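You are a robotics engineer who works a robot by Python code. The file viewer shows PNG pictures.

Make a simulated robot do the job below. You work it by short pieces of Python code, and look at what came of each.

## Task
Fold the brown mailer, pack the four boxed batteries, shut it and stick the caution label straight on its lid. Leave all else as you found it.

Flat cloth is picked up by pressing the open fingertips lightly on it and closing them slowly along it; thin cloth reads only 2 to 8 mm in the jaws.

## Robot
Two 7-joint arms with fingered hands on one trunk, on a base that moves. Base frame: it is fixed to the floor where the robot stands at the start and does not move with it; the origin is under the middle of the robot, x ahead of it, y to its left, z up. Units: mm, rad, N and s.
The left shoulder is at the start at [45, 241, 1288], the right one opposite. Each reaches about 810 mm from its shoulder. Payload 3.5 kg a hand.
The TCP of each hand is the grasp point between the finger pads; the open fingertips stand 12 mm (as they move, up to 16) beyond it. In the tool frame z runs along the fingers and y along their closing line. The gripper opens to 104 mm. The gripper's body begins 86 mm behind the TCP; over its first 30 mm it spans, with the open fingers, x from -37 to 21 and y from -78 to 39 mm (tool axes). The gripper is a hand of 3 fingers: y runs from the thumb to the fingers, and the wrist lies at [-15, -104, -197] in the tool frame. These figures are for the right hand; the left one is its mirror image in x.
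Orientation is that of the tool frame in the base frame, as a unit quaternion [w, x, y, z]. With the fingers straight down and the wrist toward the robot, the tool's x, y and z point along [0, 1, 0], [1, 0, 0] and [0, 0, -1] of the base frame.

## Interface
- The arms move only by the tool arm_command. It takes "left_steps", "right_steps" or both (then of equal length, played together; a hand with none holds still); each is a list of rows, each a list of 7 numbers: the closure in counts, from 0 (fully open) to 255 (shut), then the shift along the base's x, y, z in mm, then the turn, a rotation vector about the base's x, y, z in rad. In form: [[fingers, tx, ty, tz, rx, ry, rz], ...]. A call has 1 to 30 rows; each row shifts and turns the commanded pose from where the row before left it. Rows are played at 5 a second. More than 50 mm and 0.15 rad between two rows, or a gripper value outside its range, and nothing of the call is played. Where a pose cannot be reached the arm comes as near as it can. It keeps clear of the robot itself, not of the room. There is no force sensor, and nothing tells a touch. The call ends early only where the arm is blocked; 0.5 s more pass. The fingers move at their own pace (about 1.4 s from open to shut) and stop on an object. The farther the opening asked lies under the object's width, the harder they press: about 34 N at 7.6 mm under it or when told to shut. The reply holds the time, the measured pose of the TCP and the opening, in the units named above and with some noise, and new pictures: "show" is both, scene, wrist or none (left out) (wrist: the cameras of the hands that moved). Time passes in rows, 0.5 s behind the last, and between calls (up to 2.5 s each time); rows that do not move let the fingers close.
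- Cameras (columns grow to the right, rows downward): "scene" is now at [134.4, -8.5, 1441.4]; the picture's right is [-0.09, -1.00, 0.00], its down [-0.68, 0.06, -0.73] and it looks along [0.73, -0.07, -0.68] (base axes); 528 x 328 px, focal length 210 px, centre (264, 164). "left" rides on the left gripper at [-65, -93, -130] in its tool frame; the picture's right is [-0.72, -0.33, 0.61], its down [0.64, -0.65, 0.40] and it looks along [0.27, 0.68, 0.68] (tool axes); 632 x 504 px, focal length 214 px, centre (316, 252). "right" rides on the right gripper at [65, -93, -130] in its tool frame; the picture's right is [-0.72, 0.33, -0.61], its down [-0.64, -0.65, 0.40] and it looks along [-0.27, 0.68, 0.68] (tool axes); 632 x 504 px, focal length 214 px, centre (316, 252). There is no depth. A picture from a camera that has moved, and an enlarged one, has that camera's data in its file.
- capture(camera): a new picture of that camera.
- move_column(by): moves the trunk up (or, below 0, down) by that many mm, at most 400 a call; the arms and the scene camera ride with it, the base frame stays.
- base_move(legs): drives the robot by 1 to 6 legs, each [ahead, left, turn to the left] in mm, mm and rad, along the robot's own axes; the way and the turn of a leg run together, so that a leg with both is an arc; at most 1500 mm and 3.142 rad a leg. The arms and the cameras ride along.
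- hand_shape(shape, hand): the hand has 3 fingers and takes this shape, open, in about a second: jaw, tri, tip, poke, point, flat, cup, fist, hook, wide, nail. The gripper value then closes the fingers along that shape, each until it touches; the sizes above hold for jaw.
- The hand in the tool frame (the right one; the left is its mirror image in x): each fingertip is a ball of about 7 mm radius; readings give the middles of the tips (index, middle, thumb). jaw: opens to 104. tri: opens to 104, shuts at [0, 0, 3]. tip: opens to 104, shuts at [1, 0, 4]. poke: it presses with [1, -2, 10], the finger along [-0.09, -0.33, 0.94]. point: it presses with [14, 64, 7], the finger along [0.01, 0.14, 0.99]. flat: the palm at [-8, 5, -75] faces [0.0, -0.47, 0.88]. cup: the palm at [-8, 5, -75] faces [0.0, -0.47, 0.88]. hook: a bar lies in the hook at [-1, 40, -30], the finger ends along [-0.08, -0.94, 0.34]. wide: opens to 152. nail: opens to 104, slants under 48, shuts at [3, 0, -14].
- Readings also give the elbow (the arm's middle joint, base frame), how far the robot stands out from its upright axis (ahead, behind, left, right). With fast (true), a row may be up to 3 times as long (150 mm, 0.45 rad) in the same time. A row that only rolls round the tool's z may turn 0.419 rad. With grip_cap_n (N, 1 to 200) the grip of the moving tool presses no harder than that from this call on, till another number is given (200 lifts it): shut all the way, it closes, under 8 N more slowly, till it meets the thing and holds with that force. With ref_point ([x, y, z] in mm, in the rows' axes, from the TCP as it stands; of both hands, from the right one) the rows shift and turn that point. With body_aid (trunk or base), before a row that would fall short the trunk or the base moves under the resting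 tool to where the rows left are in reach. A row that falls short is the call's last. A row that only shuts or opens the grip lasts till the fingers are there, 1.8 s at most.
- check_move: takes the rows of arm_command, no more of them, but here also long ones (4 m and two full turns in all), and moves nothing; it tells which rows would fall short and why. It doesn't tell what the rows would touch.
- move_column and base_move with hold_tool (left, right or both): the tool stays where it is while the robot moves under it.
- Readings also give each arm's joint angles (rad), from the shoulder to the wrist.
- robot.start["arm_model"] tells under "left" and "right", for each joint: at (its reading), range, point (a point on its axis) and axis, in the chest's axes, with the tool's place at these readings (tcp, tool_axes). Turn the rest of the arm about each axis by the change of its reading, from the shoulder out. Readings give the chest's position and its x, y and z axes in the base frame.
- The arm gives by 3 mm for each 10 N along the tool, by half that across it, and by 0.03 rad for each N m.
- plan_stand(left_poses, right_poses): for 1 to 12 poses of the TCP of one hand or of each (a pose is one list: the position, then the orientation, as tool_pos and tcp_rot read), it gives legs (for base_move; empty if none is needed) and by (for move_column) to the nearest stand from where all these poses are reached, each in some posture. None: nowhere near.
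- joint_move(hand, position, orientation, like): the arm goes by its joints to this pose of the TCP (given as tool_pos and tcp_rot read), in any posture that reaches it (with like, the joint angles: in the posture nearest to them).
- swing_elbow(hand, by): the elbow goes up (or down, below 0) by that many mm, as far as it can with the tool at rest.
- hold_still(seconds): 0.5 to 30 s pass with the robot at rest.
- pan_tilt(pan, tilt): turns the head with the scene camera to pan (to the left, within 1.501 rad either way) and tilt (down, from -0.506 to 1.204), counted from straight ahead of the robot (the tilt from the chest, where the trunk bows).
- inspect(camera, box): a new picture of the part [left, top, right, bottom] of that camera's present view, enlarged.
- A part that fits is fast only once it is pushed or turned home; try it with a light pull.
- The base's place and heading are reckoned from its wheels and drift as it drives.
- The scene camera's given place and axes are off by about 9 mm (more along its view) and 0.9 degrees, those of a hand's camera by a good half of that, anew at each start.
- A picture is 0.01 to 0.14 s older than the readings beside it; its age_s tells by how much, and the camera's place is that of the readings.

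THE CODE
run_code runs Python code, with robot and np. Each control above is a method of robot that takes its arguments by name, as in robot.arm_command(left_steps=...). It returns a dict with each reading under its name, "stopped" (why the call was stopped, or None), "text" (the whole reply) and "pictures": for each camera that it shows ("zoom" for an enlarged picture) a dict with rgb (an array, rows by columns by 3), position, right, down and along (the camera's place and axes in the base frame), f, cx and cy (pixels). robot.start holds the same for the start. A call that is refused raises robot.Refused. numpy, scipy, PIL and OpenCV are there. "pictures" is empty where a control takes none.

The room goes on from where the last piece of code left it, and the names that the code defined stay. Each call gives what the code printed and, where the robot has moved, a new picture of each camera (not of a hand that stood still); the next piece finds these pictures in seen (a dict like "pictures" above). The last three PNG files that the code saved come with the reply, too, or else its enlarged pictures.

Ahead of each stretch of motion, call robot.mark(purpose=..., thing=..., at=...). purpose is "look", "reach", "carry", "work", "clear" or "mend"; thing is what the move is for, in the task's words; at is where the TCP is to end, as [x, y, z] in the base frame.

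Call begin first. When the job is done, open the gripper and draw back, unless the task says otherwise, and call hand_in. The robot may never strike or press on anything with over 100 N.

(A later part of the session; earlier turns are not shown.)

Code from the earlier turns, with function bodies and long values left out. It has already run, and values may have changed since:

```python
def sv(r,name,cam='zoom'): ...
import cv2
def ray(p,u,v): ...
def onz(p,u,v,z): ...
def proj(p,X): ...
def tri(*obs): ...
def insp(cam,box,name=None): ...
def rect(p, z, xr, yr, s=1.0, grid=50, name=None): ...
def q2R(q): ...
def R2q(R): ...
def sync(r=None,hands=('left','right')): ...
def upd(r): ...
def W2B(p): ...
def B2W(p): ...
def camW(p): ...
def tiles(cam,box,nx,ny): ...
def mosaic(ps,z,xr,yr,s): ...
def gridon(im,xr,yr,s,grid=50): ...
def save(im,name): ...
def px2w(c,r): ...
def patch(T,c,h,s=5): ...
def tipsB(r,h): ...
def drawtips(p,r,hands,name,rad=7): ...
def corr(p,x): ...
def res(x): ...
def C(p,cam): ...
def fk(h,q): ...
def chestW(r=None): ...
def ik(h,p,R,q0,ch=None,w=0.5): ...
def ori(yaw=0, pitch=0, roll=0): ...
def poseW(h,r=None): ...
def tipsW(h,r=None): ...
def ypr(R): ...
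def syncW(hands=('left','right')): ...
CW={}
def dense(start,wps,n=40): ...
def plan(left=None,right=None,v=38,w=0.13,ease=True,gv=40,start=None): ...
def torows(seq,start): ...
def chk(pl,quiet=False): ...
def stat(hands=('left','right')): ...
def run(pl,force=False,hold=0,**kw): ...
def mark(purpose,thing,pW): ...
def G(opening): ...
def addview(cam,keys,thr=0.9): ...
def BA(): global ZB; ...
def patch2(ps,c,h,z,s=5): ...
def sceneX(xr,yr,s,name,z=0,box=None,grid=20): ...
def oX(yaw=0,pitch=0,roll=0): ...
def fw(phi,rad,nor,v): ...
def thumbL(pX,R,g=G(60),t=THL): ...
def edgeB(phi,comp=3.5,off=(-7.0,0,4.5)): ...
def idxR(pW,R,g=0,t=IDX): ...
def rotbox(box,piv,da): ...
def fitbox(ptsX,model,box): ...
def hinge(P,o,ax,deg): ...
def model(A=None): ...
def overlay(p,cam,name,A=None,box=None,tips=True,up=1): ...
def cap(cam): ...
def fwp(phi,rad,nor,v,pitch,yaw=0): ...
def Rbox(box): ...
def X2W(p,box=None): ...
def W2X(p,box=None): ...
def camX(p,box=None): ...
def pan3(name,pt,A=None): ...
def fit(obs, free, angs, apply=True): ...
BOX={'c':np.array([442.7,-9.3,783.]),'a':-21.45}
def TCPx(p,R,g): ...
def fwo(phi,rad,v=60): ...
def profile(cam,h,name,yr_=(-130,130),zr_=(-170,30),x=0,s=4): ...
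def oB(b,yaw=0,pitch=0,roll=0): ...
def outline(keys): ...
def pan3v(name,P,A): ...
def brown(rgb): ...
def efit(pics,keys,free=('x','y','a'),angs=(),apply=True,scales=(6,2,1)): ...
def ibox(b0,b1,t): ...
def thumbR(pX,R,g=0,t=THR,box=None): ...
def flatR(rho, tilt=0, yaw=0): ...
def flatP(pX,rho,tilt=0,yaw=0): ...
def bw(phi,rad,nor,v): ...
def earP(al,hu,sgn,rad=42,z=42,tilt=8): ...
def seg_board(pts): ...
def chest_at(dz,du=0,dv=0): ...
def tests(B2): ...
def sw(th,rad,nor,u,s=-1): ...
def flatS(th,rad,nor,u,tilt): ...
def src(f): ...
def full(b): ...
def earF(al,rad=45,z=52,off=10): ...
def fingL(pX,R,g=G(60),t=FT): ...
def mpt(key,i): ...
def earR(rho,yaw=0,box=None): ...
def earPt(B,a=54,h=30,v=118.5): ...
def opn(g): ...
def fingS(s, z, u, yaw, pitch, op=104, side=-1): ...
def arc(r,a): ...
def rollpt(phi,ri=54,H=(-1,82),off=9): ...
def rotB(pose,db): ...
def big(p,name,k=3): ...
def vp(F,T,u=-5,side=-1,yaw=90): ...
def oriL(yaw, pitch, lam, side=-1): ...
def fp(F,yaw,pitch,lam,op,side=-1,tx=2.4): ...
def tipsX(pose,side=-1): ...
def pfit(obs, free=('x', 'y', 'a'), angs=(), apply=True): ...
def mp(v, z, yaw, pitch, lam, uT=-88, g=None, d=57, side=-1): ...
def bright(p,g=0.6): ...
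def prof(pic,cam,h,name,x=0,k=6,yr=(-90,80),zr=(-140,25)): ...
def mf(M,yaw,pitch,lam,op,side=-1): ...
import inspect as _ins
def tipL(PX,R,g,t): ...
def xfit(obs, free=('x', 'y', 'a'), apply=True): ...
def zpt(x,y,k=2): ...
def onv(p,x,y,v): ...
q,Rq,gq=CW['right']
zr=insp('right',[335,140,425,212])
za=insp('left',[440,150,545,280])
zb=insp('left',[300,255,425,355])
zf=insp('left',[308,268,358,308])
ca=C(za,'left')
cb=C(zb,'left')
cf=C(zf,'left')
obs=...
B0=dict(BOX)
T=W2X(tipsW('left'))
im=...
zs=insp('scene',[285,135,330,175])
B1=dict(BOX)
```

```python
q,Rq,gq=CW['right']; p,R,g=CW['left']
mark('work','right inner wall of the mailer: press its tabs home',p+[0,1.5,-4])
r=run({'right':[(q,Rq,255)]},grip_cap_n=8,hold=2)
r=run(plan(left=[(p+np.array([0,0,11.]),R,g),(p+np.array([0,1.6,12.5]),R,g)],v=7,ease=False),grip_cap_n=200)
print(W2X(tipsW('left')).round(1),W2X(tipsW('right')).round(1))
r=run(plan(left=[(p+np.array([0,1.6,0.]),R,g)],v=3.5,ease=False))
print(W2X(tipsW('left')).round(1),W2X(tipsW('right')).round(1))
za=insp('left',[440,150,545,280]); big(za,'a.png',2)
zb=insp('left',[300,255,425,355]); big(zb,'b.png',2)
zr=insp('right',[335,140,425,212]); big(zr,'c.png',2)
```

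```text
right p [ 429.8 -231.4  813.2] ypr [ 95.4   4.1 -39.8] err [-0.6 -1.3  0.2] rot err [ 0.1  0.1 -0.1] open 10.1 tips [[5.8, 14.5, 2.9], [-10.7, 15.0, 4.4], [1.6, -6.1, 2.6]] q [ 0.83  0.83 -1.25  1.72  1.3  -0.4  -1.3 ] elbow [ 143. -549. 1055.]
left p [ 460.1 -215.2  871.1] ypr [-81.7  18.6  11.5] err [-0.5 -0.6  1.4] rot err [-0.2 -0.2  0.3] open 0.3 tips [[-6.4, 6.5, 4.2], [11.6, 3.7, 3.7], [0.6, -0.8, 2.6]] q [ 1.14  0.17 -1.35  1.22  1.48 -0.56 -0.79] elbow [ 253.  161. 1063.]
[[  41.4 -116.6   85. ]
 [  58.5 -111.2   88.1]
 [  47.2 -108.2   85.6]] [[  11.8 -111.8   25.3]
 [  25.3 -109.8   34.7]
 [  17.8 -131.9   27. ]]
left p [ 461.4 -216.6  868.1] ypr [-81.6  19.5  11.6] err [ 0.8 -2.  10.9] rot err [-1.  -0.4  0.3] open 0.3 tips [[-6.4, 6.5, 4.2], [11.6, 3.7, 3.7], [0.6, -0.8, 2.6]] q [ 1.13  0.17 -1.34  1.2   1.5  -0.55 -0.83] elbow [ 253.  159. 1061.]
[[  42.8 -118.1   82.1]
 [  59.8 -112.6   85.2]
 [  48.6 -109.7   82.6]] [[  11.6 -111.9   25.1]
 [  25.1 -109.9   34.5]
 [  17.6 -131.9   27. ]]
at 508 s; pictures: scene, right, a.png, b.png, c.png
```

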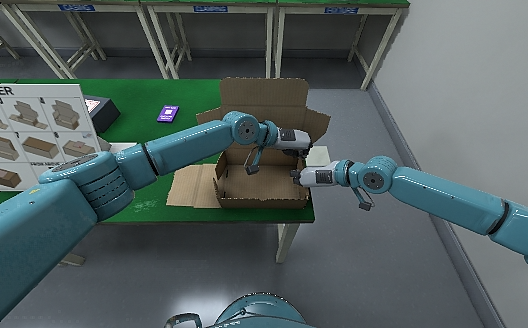

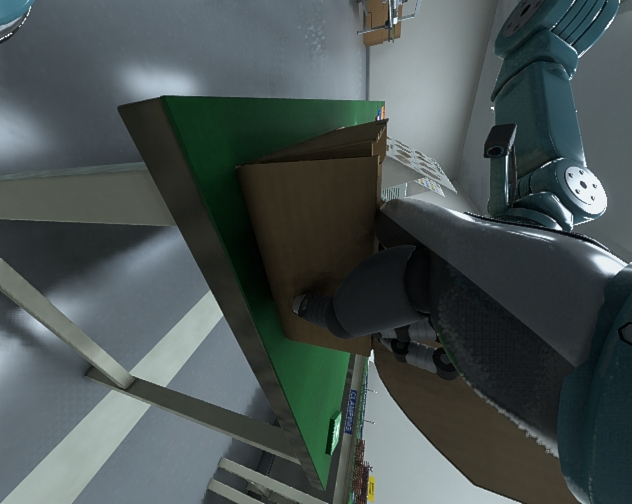

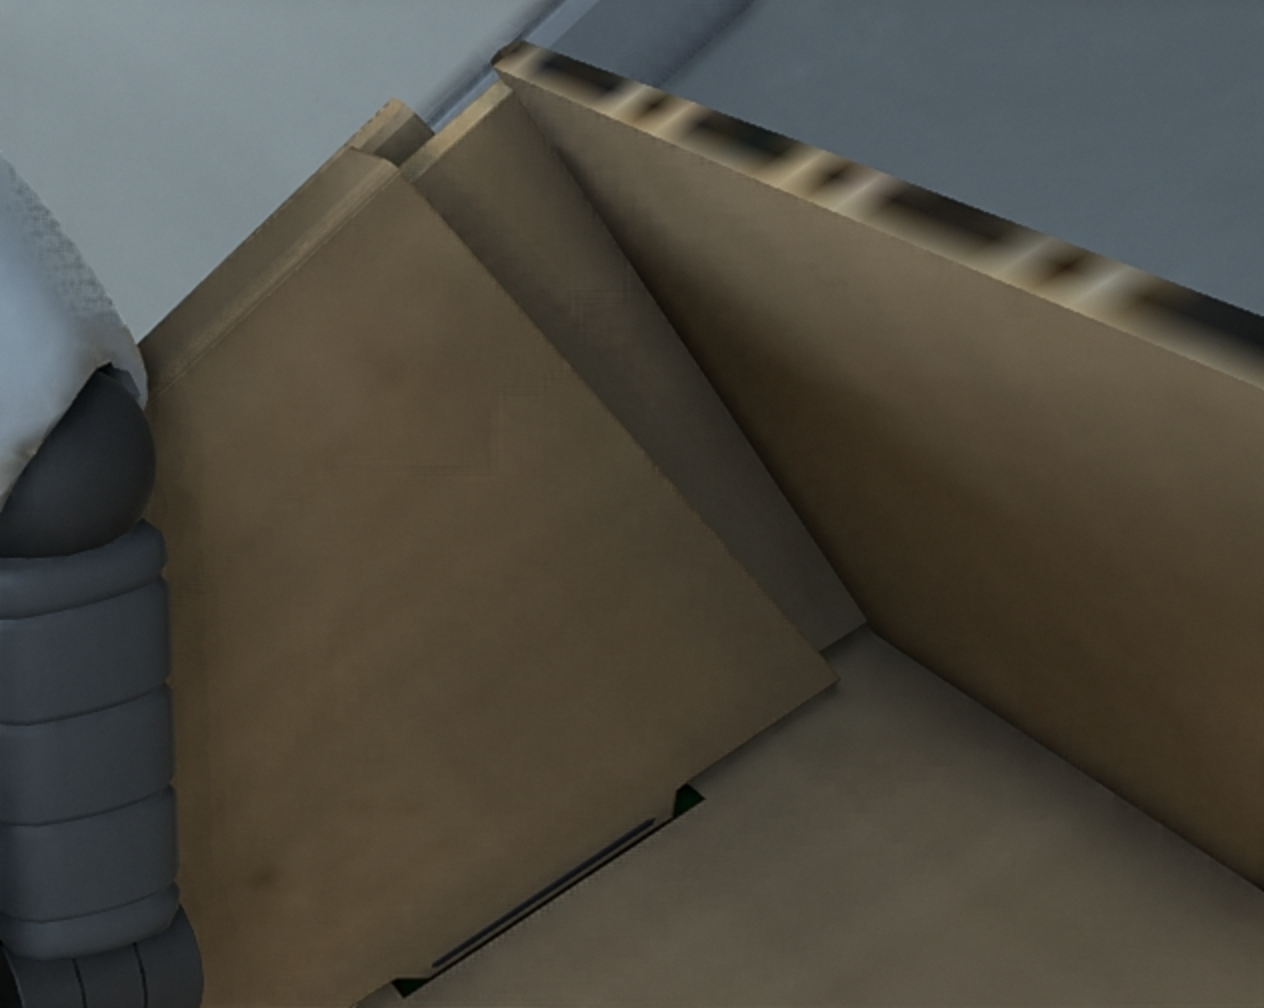

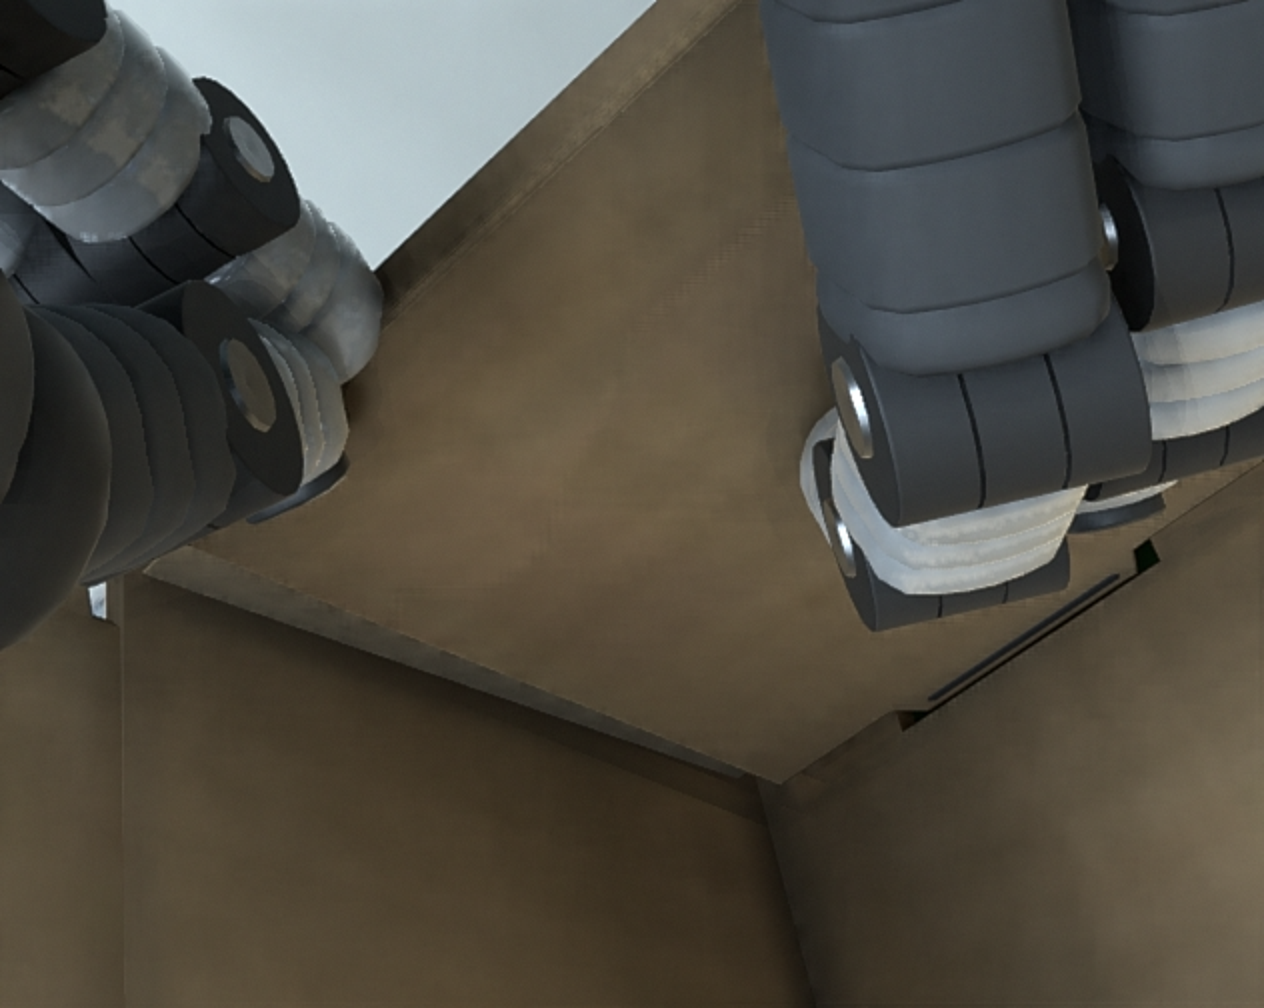

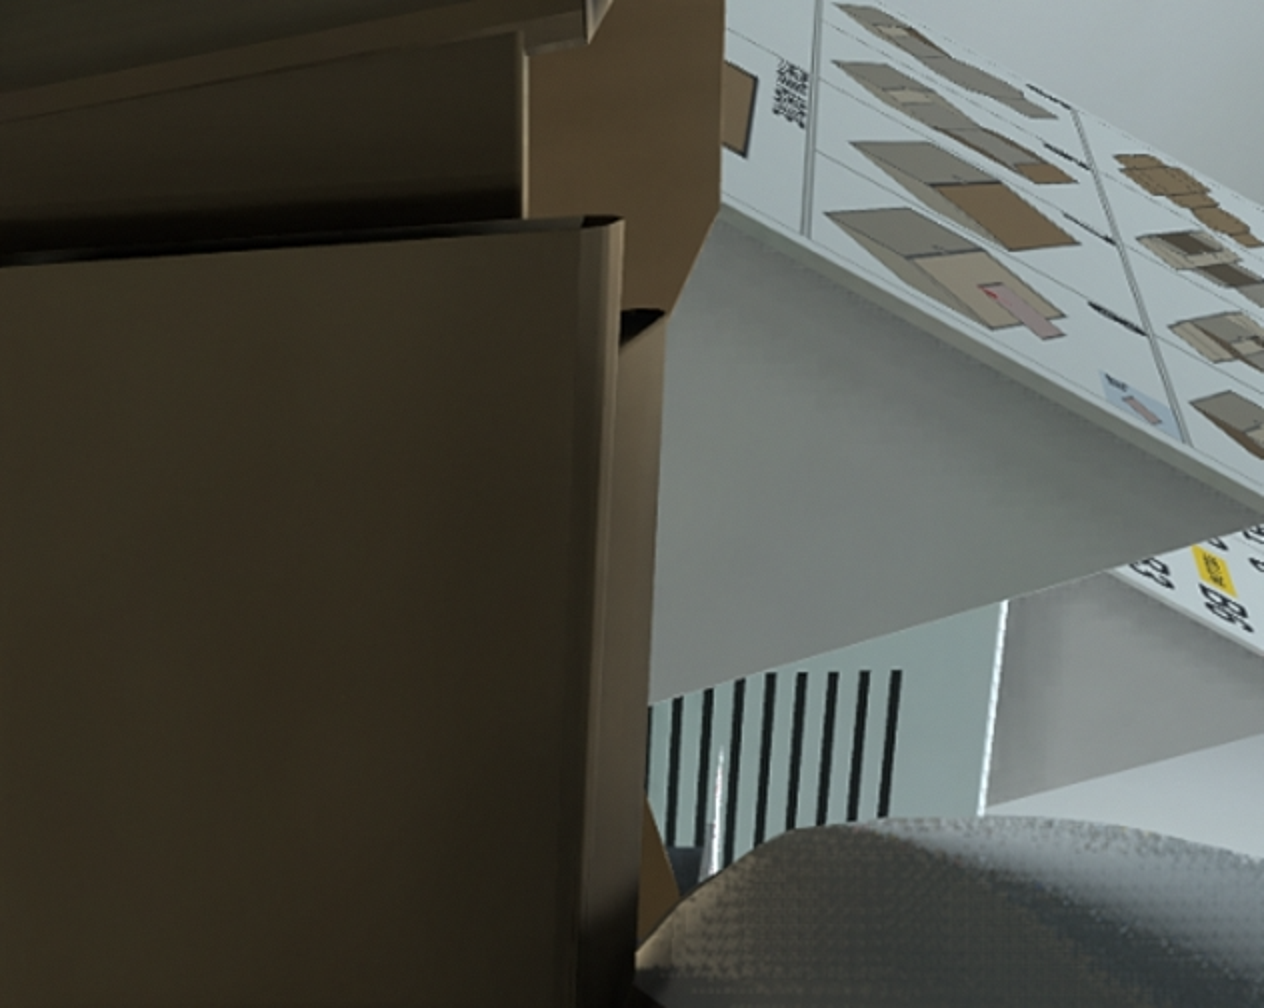

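```python
p,R,g=CW['left']; q,Rq,gq=CW['right']
r=run(plan(left=[(p+np.array([0,0.5,-6.]),R,g)],right=[(q+np.array([0,0,-2.]),Rq,gq)],v=2.5,ease=False),hold=3)
print(W2X(tipsW('left')).round(1),W2X(tipsW('right')).round(1))
za=insp('left',[440,150,545,280]); big(za,'a.png',2)
zb=insp('left',[458,247,510,289]); big(bright(zb,0.6),'b.png',2)
zr=insp('right',[335,140,425,212]); big(zr,'c.png',2)
```

```text
left p [ 460.6 -217.4  868.7] ypr [-81.4  20.   11.7] err [ 0.1 -3.3 17.5] rot err [-1.5 -0.5  0.4] open 0.3 tips [[-6.4, 6.5, 4.2], [11.6, 3.7, 3.7], [0.6, -0.8, 2.6]] q [ 1.12  0.16 -1.33  1.19  1.51 -0.55 -0.85] elbow [ 251.  160. 1057.]
right p [ 429.4 -232.1  811.8] ypr [ 95.5   3.9 -39.8] err [-1.  -2.   0.8] rot err [ 0.   0.1 -0.1] open 8.0 tips [[5.8, 14.5, 2.9], [-10.2, 13.3, 3.8], [0.9, -6.2, 3.0]] q [ 0.83  0.83 -1.25  1.72  1.3  -0.39 -1.31] elbow [ 146. -546. 1053.]
[[  42.  -118.9   82.7]
 [  59.1 -113.3   85.9]
 [  47.8 -110.5   83.2]] [[  10.8 -111.2   23.6]
 [  23.8 -111.    33.1]
 [  17.6 -131.2   25.6]]
at 516 s; pictures: scene, a.png, b.png, c.png
```

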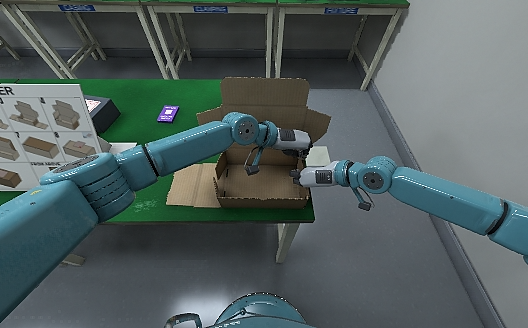

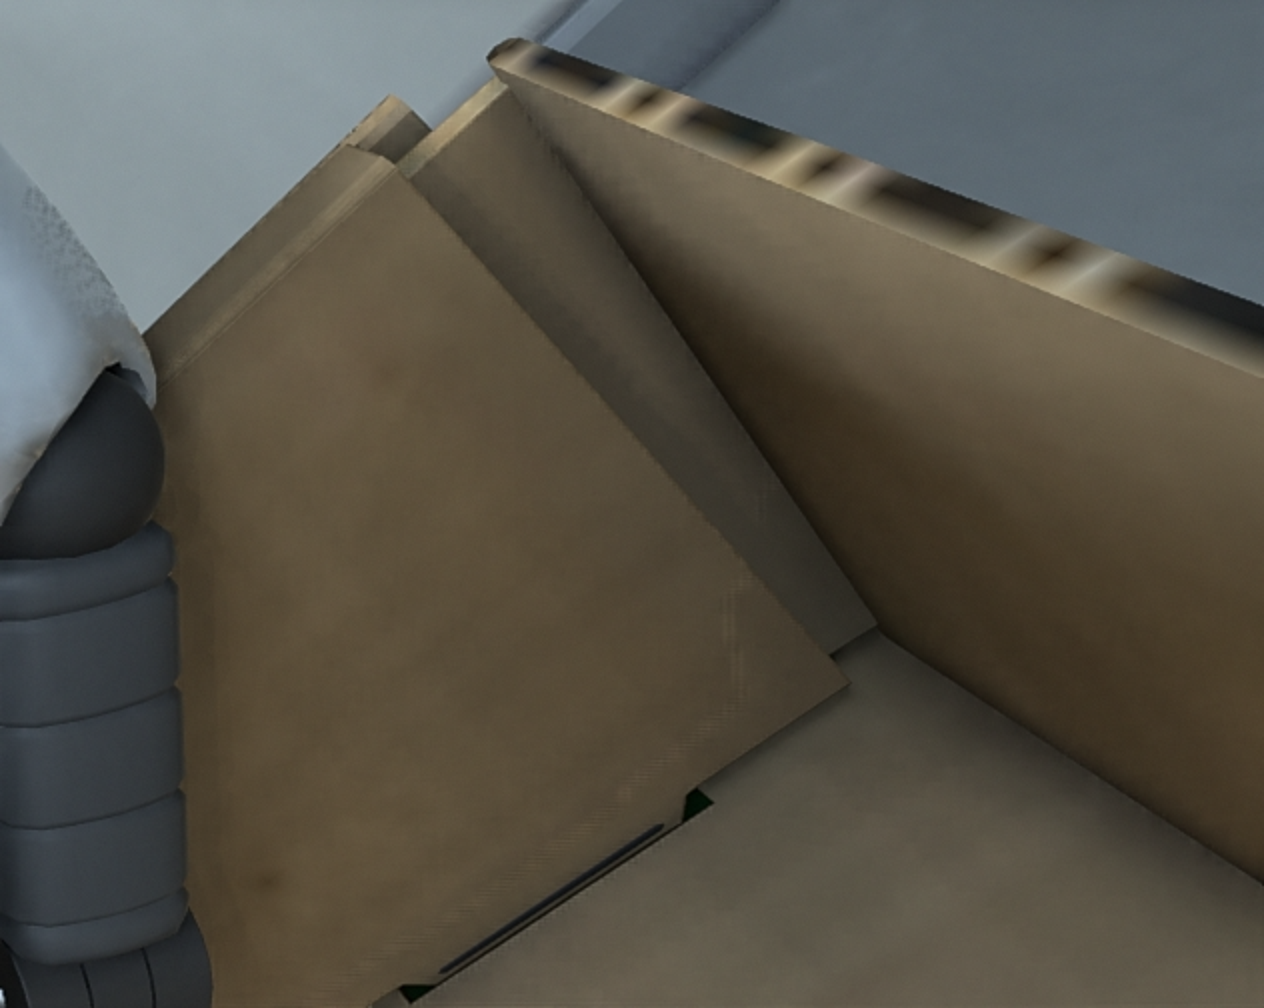

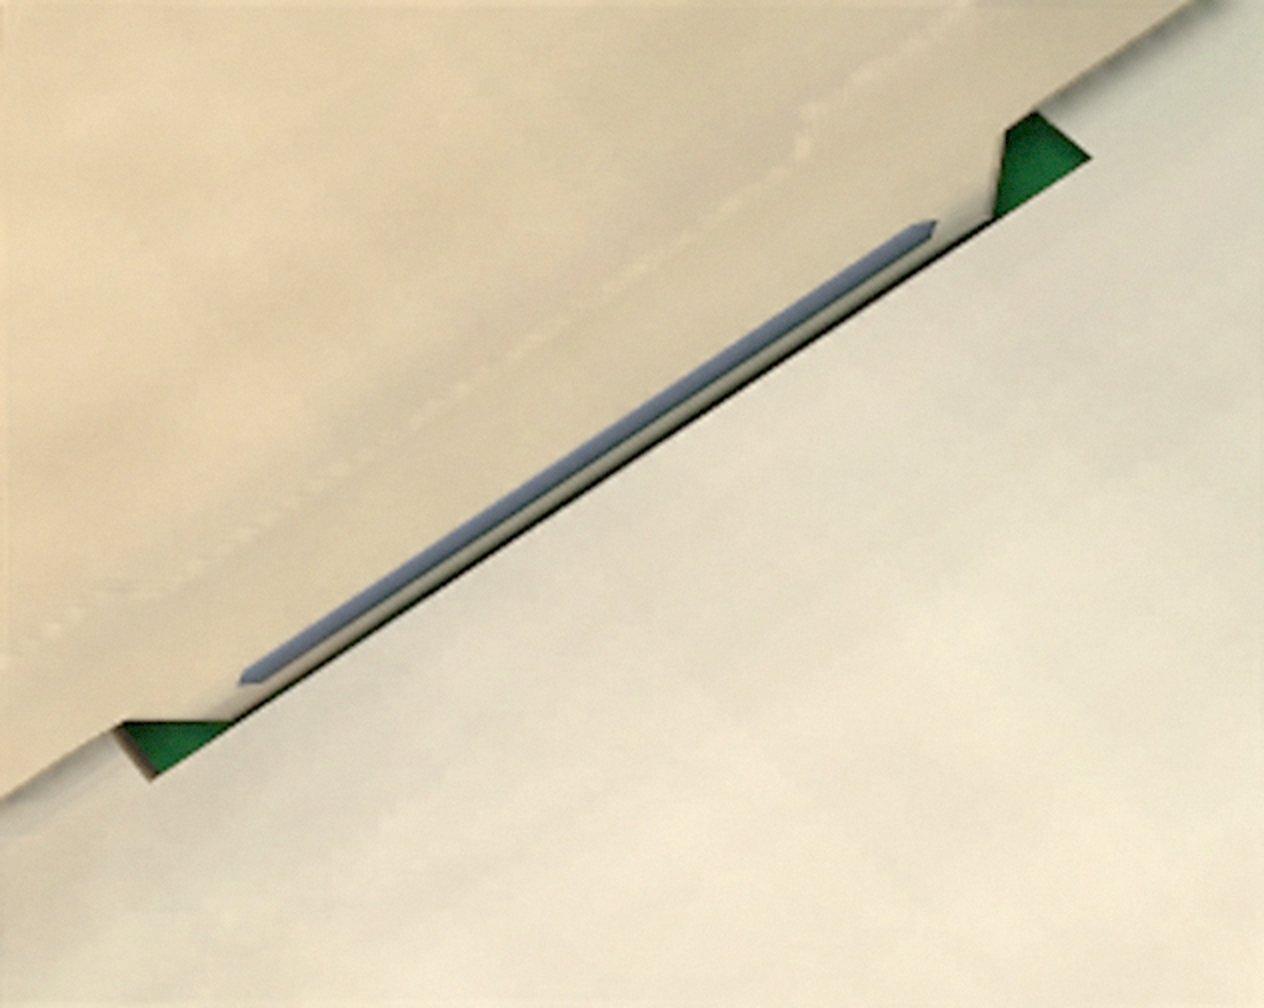

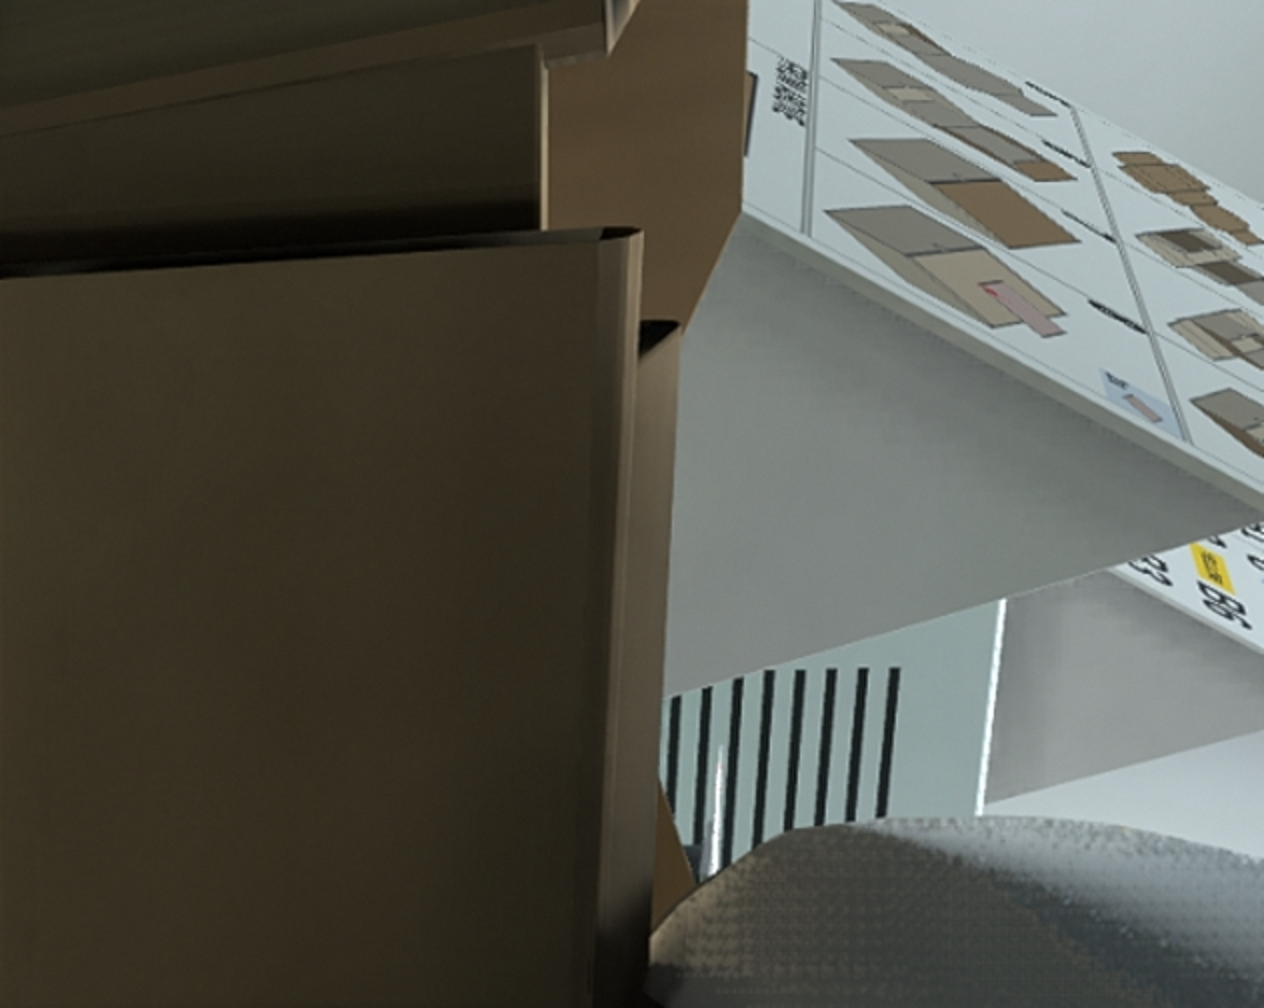

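```python
p,R,g=CW['left']; q,Rq,gq=CW['right']
mark('work','right inner wall of the mailer: check that its tabs hold',p+[0,0,24])
r=run({'right':[(q+np.array([0,3.,1.]),Rq,G(24))]},hold=1)
zb=insp('left',[458,247,510,289]); big(bright(zb,0.6),'b.png',2)
r=run(plan(left=[(p+np.array([0,0,24.]),R,g)],v=4,ease=False),hold=1)
print(W2X(tipsW('left')).round(1),W2X(tipsW('right')).round(1))
za=insp('left',[440,155,545,285]); big(za,'a.png',2)
zr=insp('right',[335,140,425,212]); big(zr,'c.png',2)
```

```text
right p [ 431.3 -229.1  812.7] ypr [ 95.6   3.9 -39.8] err [ 0.9 -2.1  0.7] rot err [-0.   0.1 -0. ] open 24.1 tips [[7.3, 19.4, 3.5], [-12.0, 18.1, 3.4], [0.0, -20.1, 2.9]] q [ 0.83  0.83 -1.25  1.72  1.29 -0.4  -1.3 ] elbow [ 146. -546. 1053.]
left p [ 461.5 -214.2  874.7] ypr [-81.9  18.4  11.6] err [ 0.9 -0.1 -0.5] rot err [ 0.  -0.2  0.2] open 0.3 tips [[-6.5, 4.1, 4.6], [11.1, 1.5, 3.0], [0.6, -0.8, 2.6]] q [ 1.16  0.18 -1.37  1.23  1.48 -0.56 -0.77] elbow [ 251.  163. 1071.]
[[  42.6 -113.4   87.4]
 [  59.  -108.    91.6]
 [  48.6 -107.2   89.2]] [[  11.7 -103.9   22.8]
 [  26.6 -103.6   35.2]
 [  22.7 -142.4   25.9]]
at 526 s; pictures: scene, right, left, b.png, a.png, c.png
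```

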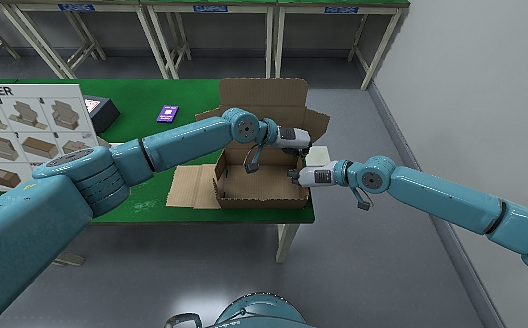

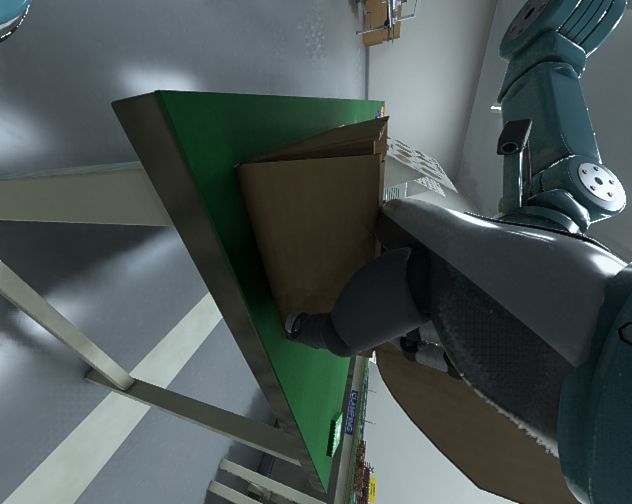

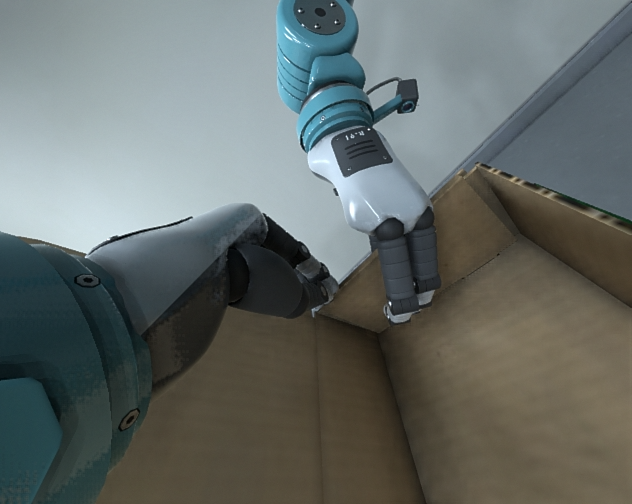

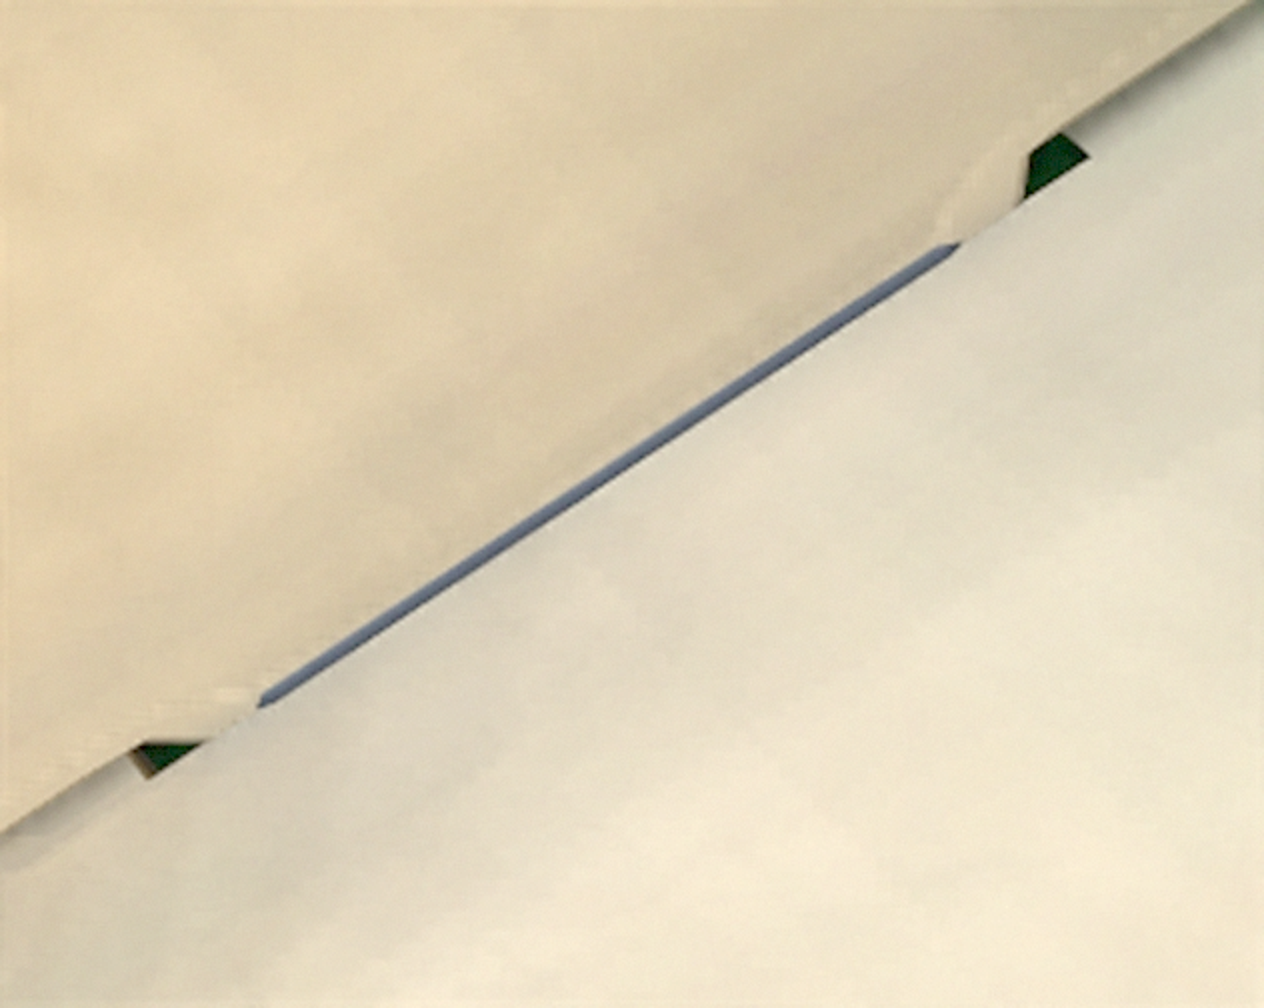

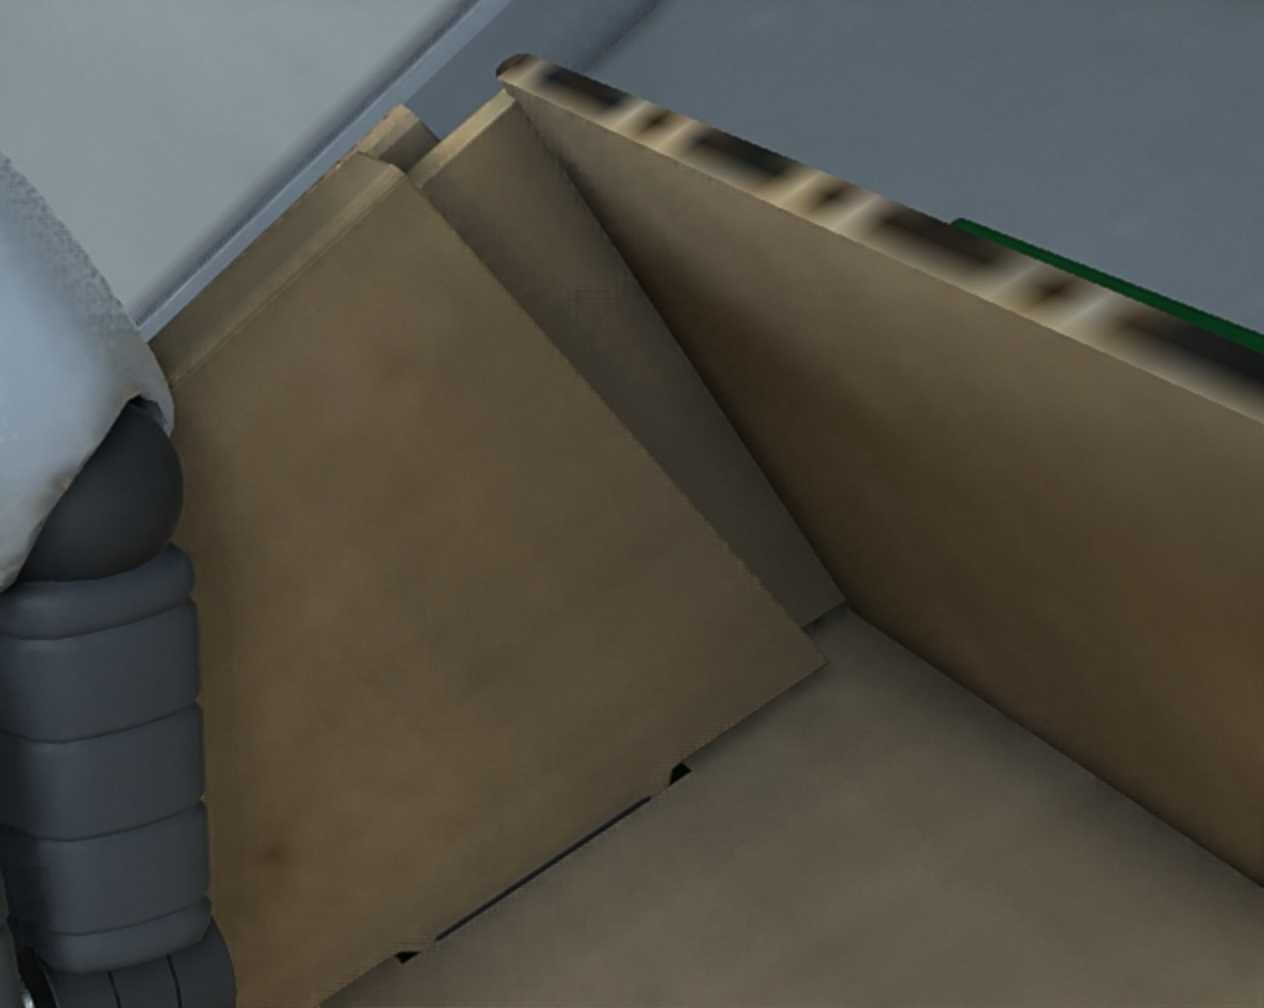

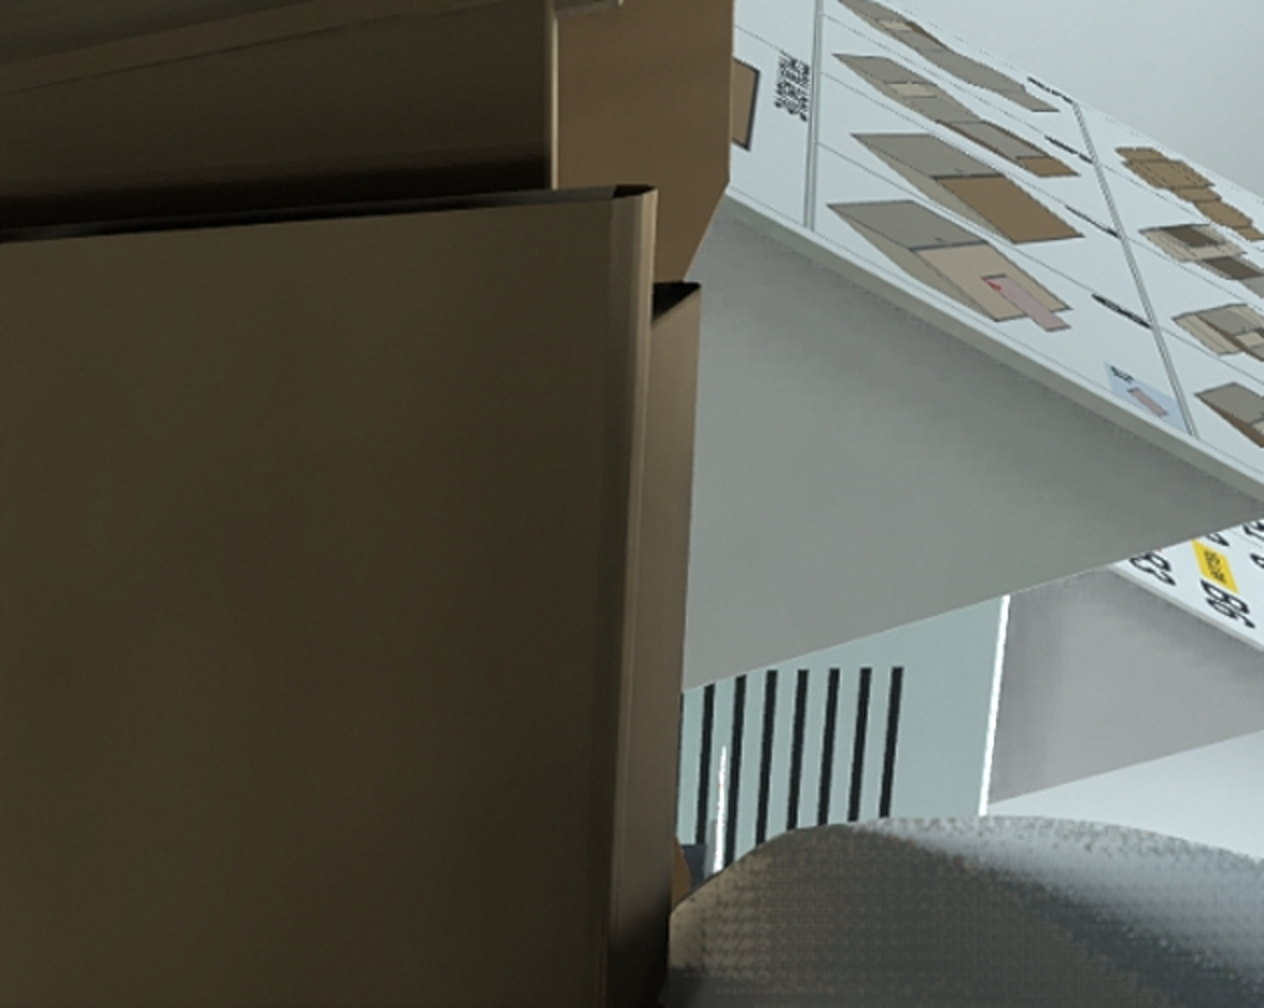

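```python
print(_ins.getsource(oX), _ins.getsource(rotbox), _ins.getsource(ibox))
BOX['c']=np.array([414.3,-108.3,783.]); BOX['a']=-0.3
q,Rq,gq=CW['right']
Bold={'c':BOX['c'].copy(),'a':BOX['a'],'rx':0,'ry':0}
qX=W2X(q); print(qX)
BT={'c':np.array([384.,-109.,783.]),'a':8.0,'rx':0,'ry':0}
BOX.update(BT)
qT=X2W([qX[0],-118.5+1.5,32]); RqT=oriL(91,3,40)
Lw=[(X2W([45,-85,112]),oriL(-80,18,10,1),255),(X2W([15,10,122]),oX(-45,14),G(35)),(X2W([0,110,116]),oX(-10,10),G(66)),(X2W([0,155,92]),oX(0,10),G(66))]
BOX.update(Bold)
print(qT,q,[W2X(x[0]).round(0) for x in Lw])
pl=plan(left=Lw,v=30)
n=len(pl['left']); print(n)
k0=6
rs=[(q,Rq,255)]*k0+plan(right=[(qT,RqT,255)],v=2.2,w=0.01,start={'right':(q,Rq,255)})['right']
print(len(rs))
N=max(n,len(rs)); pl['left']+= [pl['left'][-1]]*(N-n); pl['right']=rs+[rs[-1]]*(N-len(rs))
print(chk(pl,True))
```

```text
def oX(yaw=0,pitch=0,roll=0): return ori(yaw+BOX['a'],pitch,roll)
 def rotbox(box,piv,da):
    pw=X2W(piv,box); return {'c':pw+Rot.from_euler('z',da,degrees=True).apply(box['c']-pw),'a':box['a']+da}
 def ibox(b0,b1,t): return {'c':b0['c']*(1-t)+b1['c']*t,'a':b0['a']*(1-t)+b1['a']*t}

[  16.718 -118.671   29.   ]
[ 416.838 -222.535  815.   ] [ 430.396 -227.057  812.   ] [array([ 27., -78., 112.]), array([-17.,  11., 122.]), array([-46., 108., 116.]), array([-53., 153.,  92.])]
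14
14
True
at 529 s; pictures: scene
```

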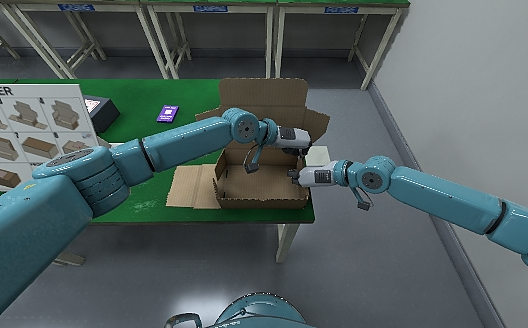

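```python
qT[2]=q[2]
rs=[(q,Rq,255)]*k0+plan(right=[(qT,RqT,255)],v=2.2,w=0.01,start={'right':(q,Rq,255)})['right']
N=max(n,len(rs)); pl['left']=(pl['left']+[pl['left'][-1]]*N)[:N]; pl['right']=rs+[rs[-1]]*(N-len(rs))
mark('work','brown mailer: turn it so its left panel overhangs the bench edge',qT)
r=run(pl,grip_cap_n=200)
BOX.update(BT)
ps=cap('scene'); pl_=cap('left')
p2=insp('scene',[170,130,330,230]); big(p2,'b.png',2); big(pl_,'a.png',2)
print(W2X(tipsW('right')).round(1))
```

```text
left p [363.5  44.7 875. ] ypr [ 7.9 10.1  0.1] err [1.1 0.2 0. ] rot err [ 0.1 -0.1 -0.1] open 63.9 tips [[-6.6, 39.9, 4.0], [11.0, 39.3, 4.1], [-0.6, -40.1, 3.3]] q [ 0.58  0.62 -1.03  2.26 -0.07 -1.65  1.23] elbow [122. 290. 988.]
right p [ 418.8 -224.9  811.5] ypr [ 96.6   3.4 -39.6] err [ 2.  -2.4 -0.5] rot err [-0.4  0.3 -0.2] open 5.5 tips [[4.1, 11.7, 2.9], [-9.7, 10.5, 4.3], [-0.7, -5.8, 1.3]] q [ 0.8   0.84 -1.25  1.77  1.22 -0.41 -1.24] elbow [ 139. -549. 1050.]
[[  16.8 -107.8   24.2]
 [  28.4 -109.2   31.9]
 [  19.8 -125.4   27.7]]
at 534 s; pictures: scene, right, left, b.png, a.png
```

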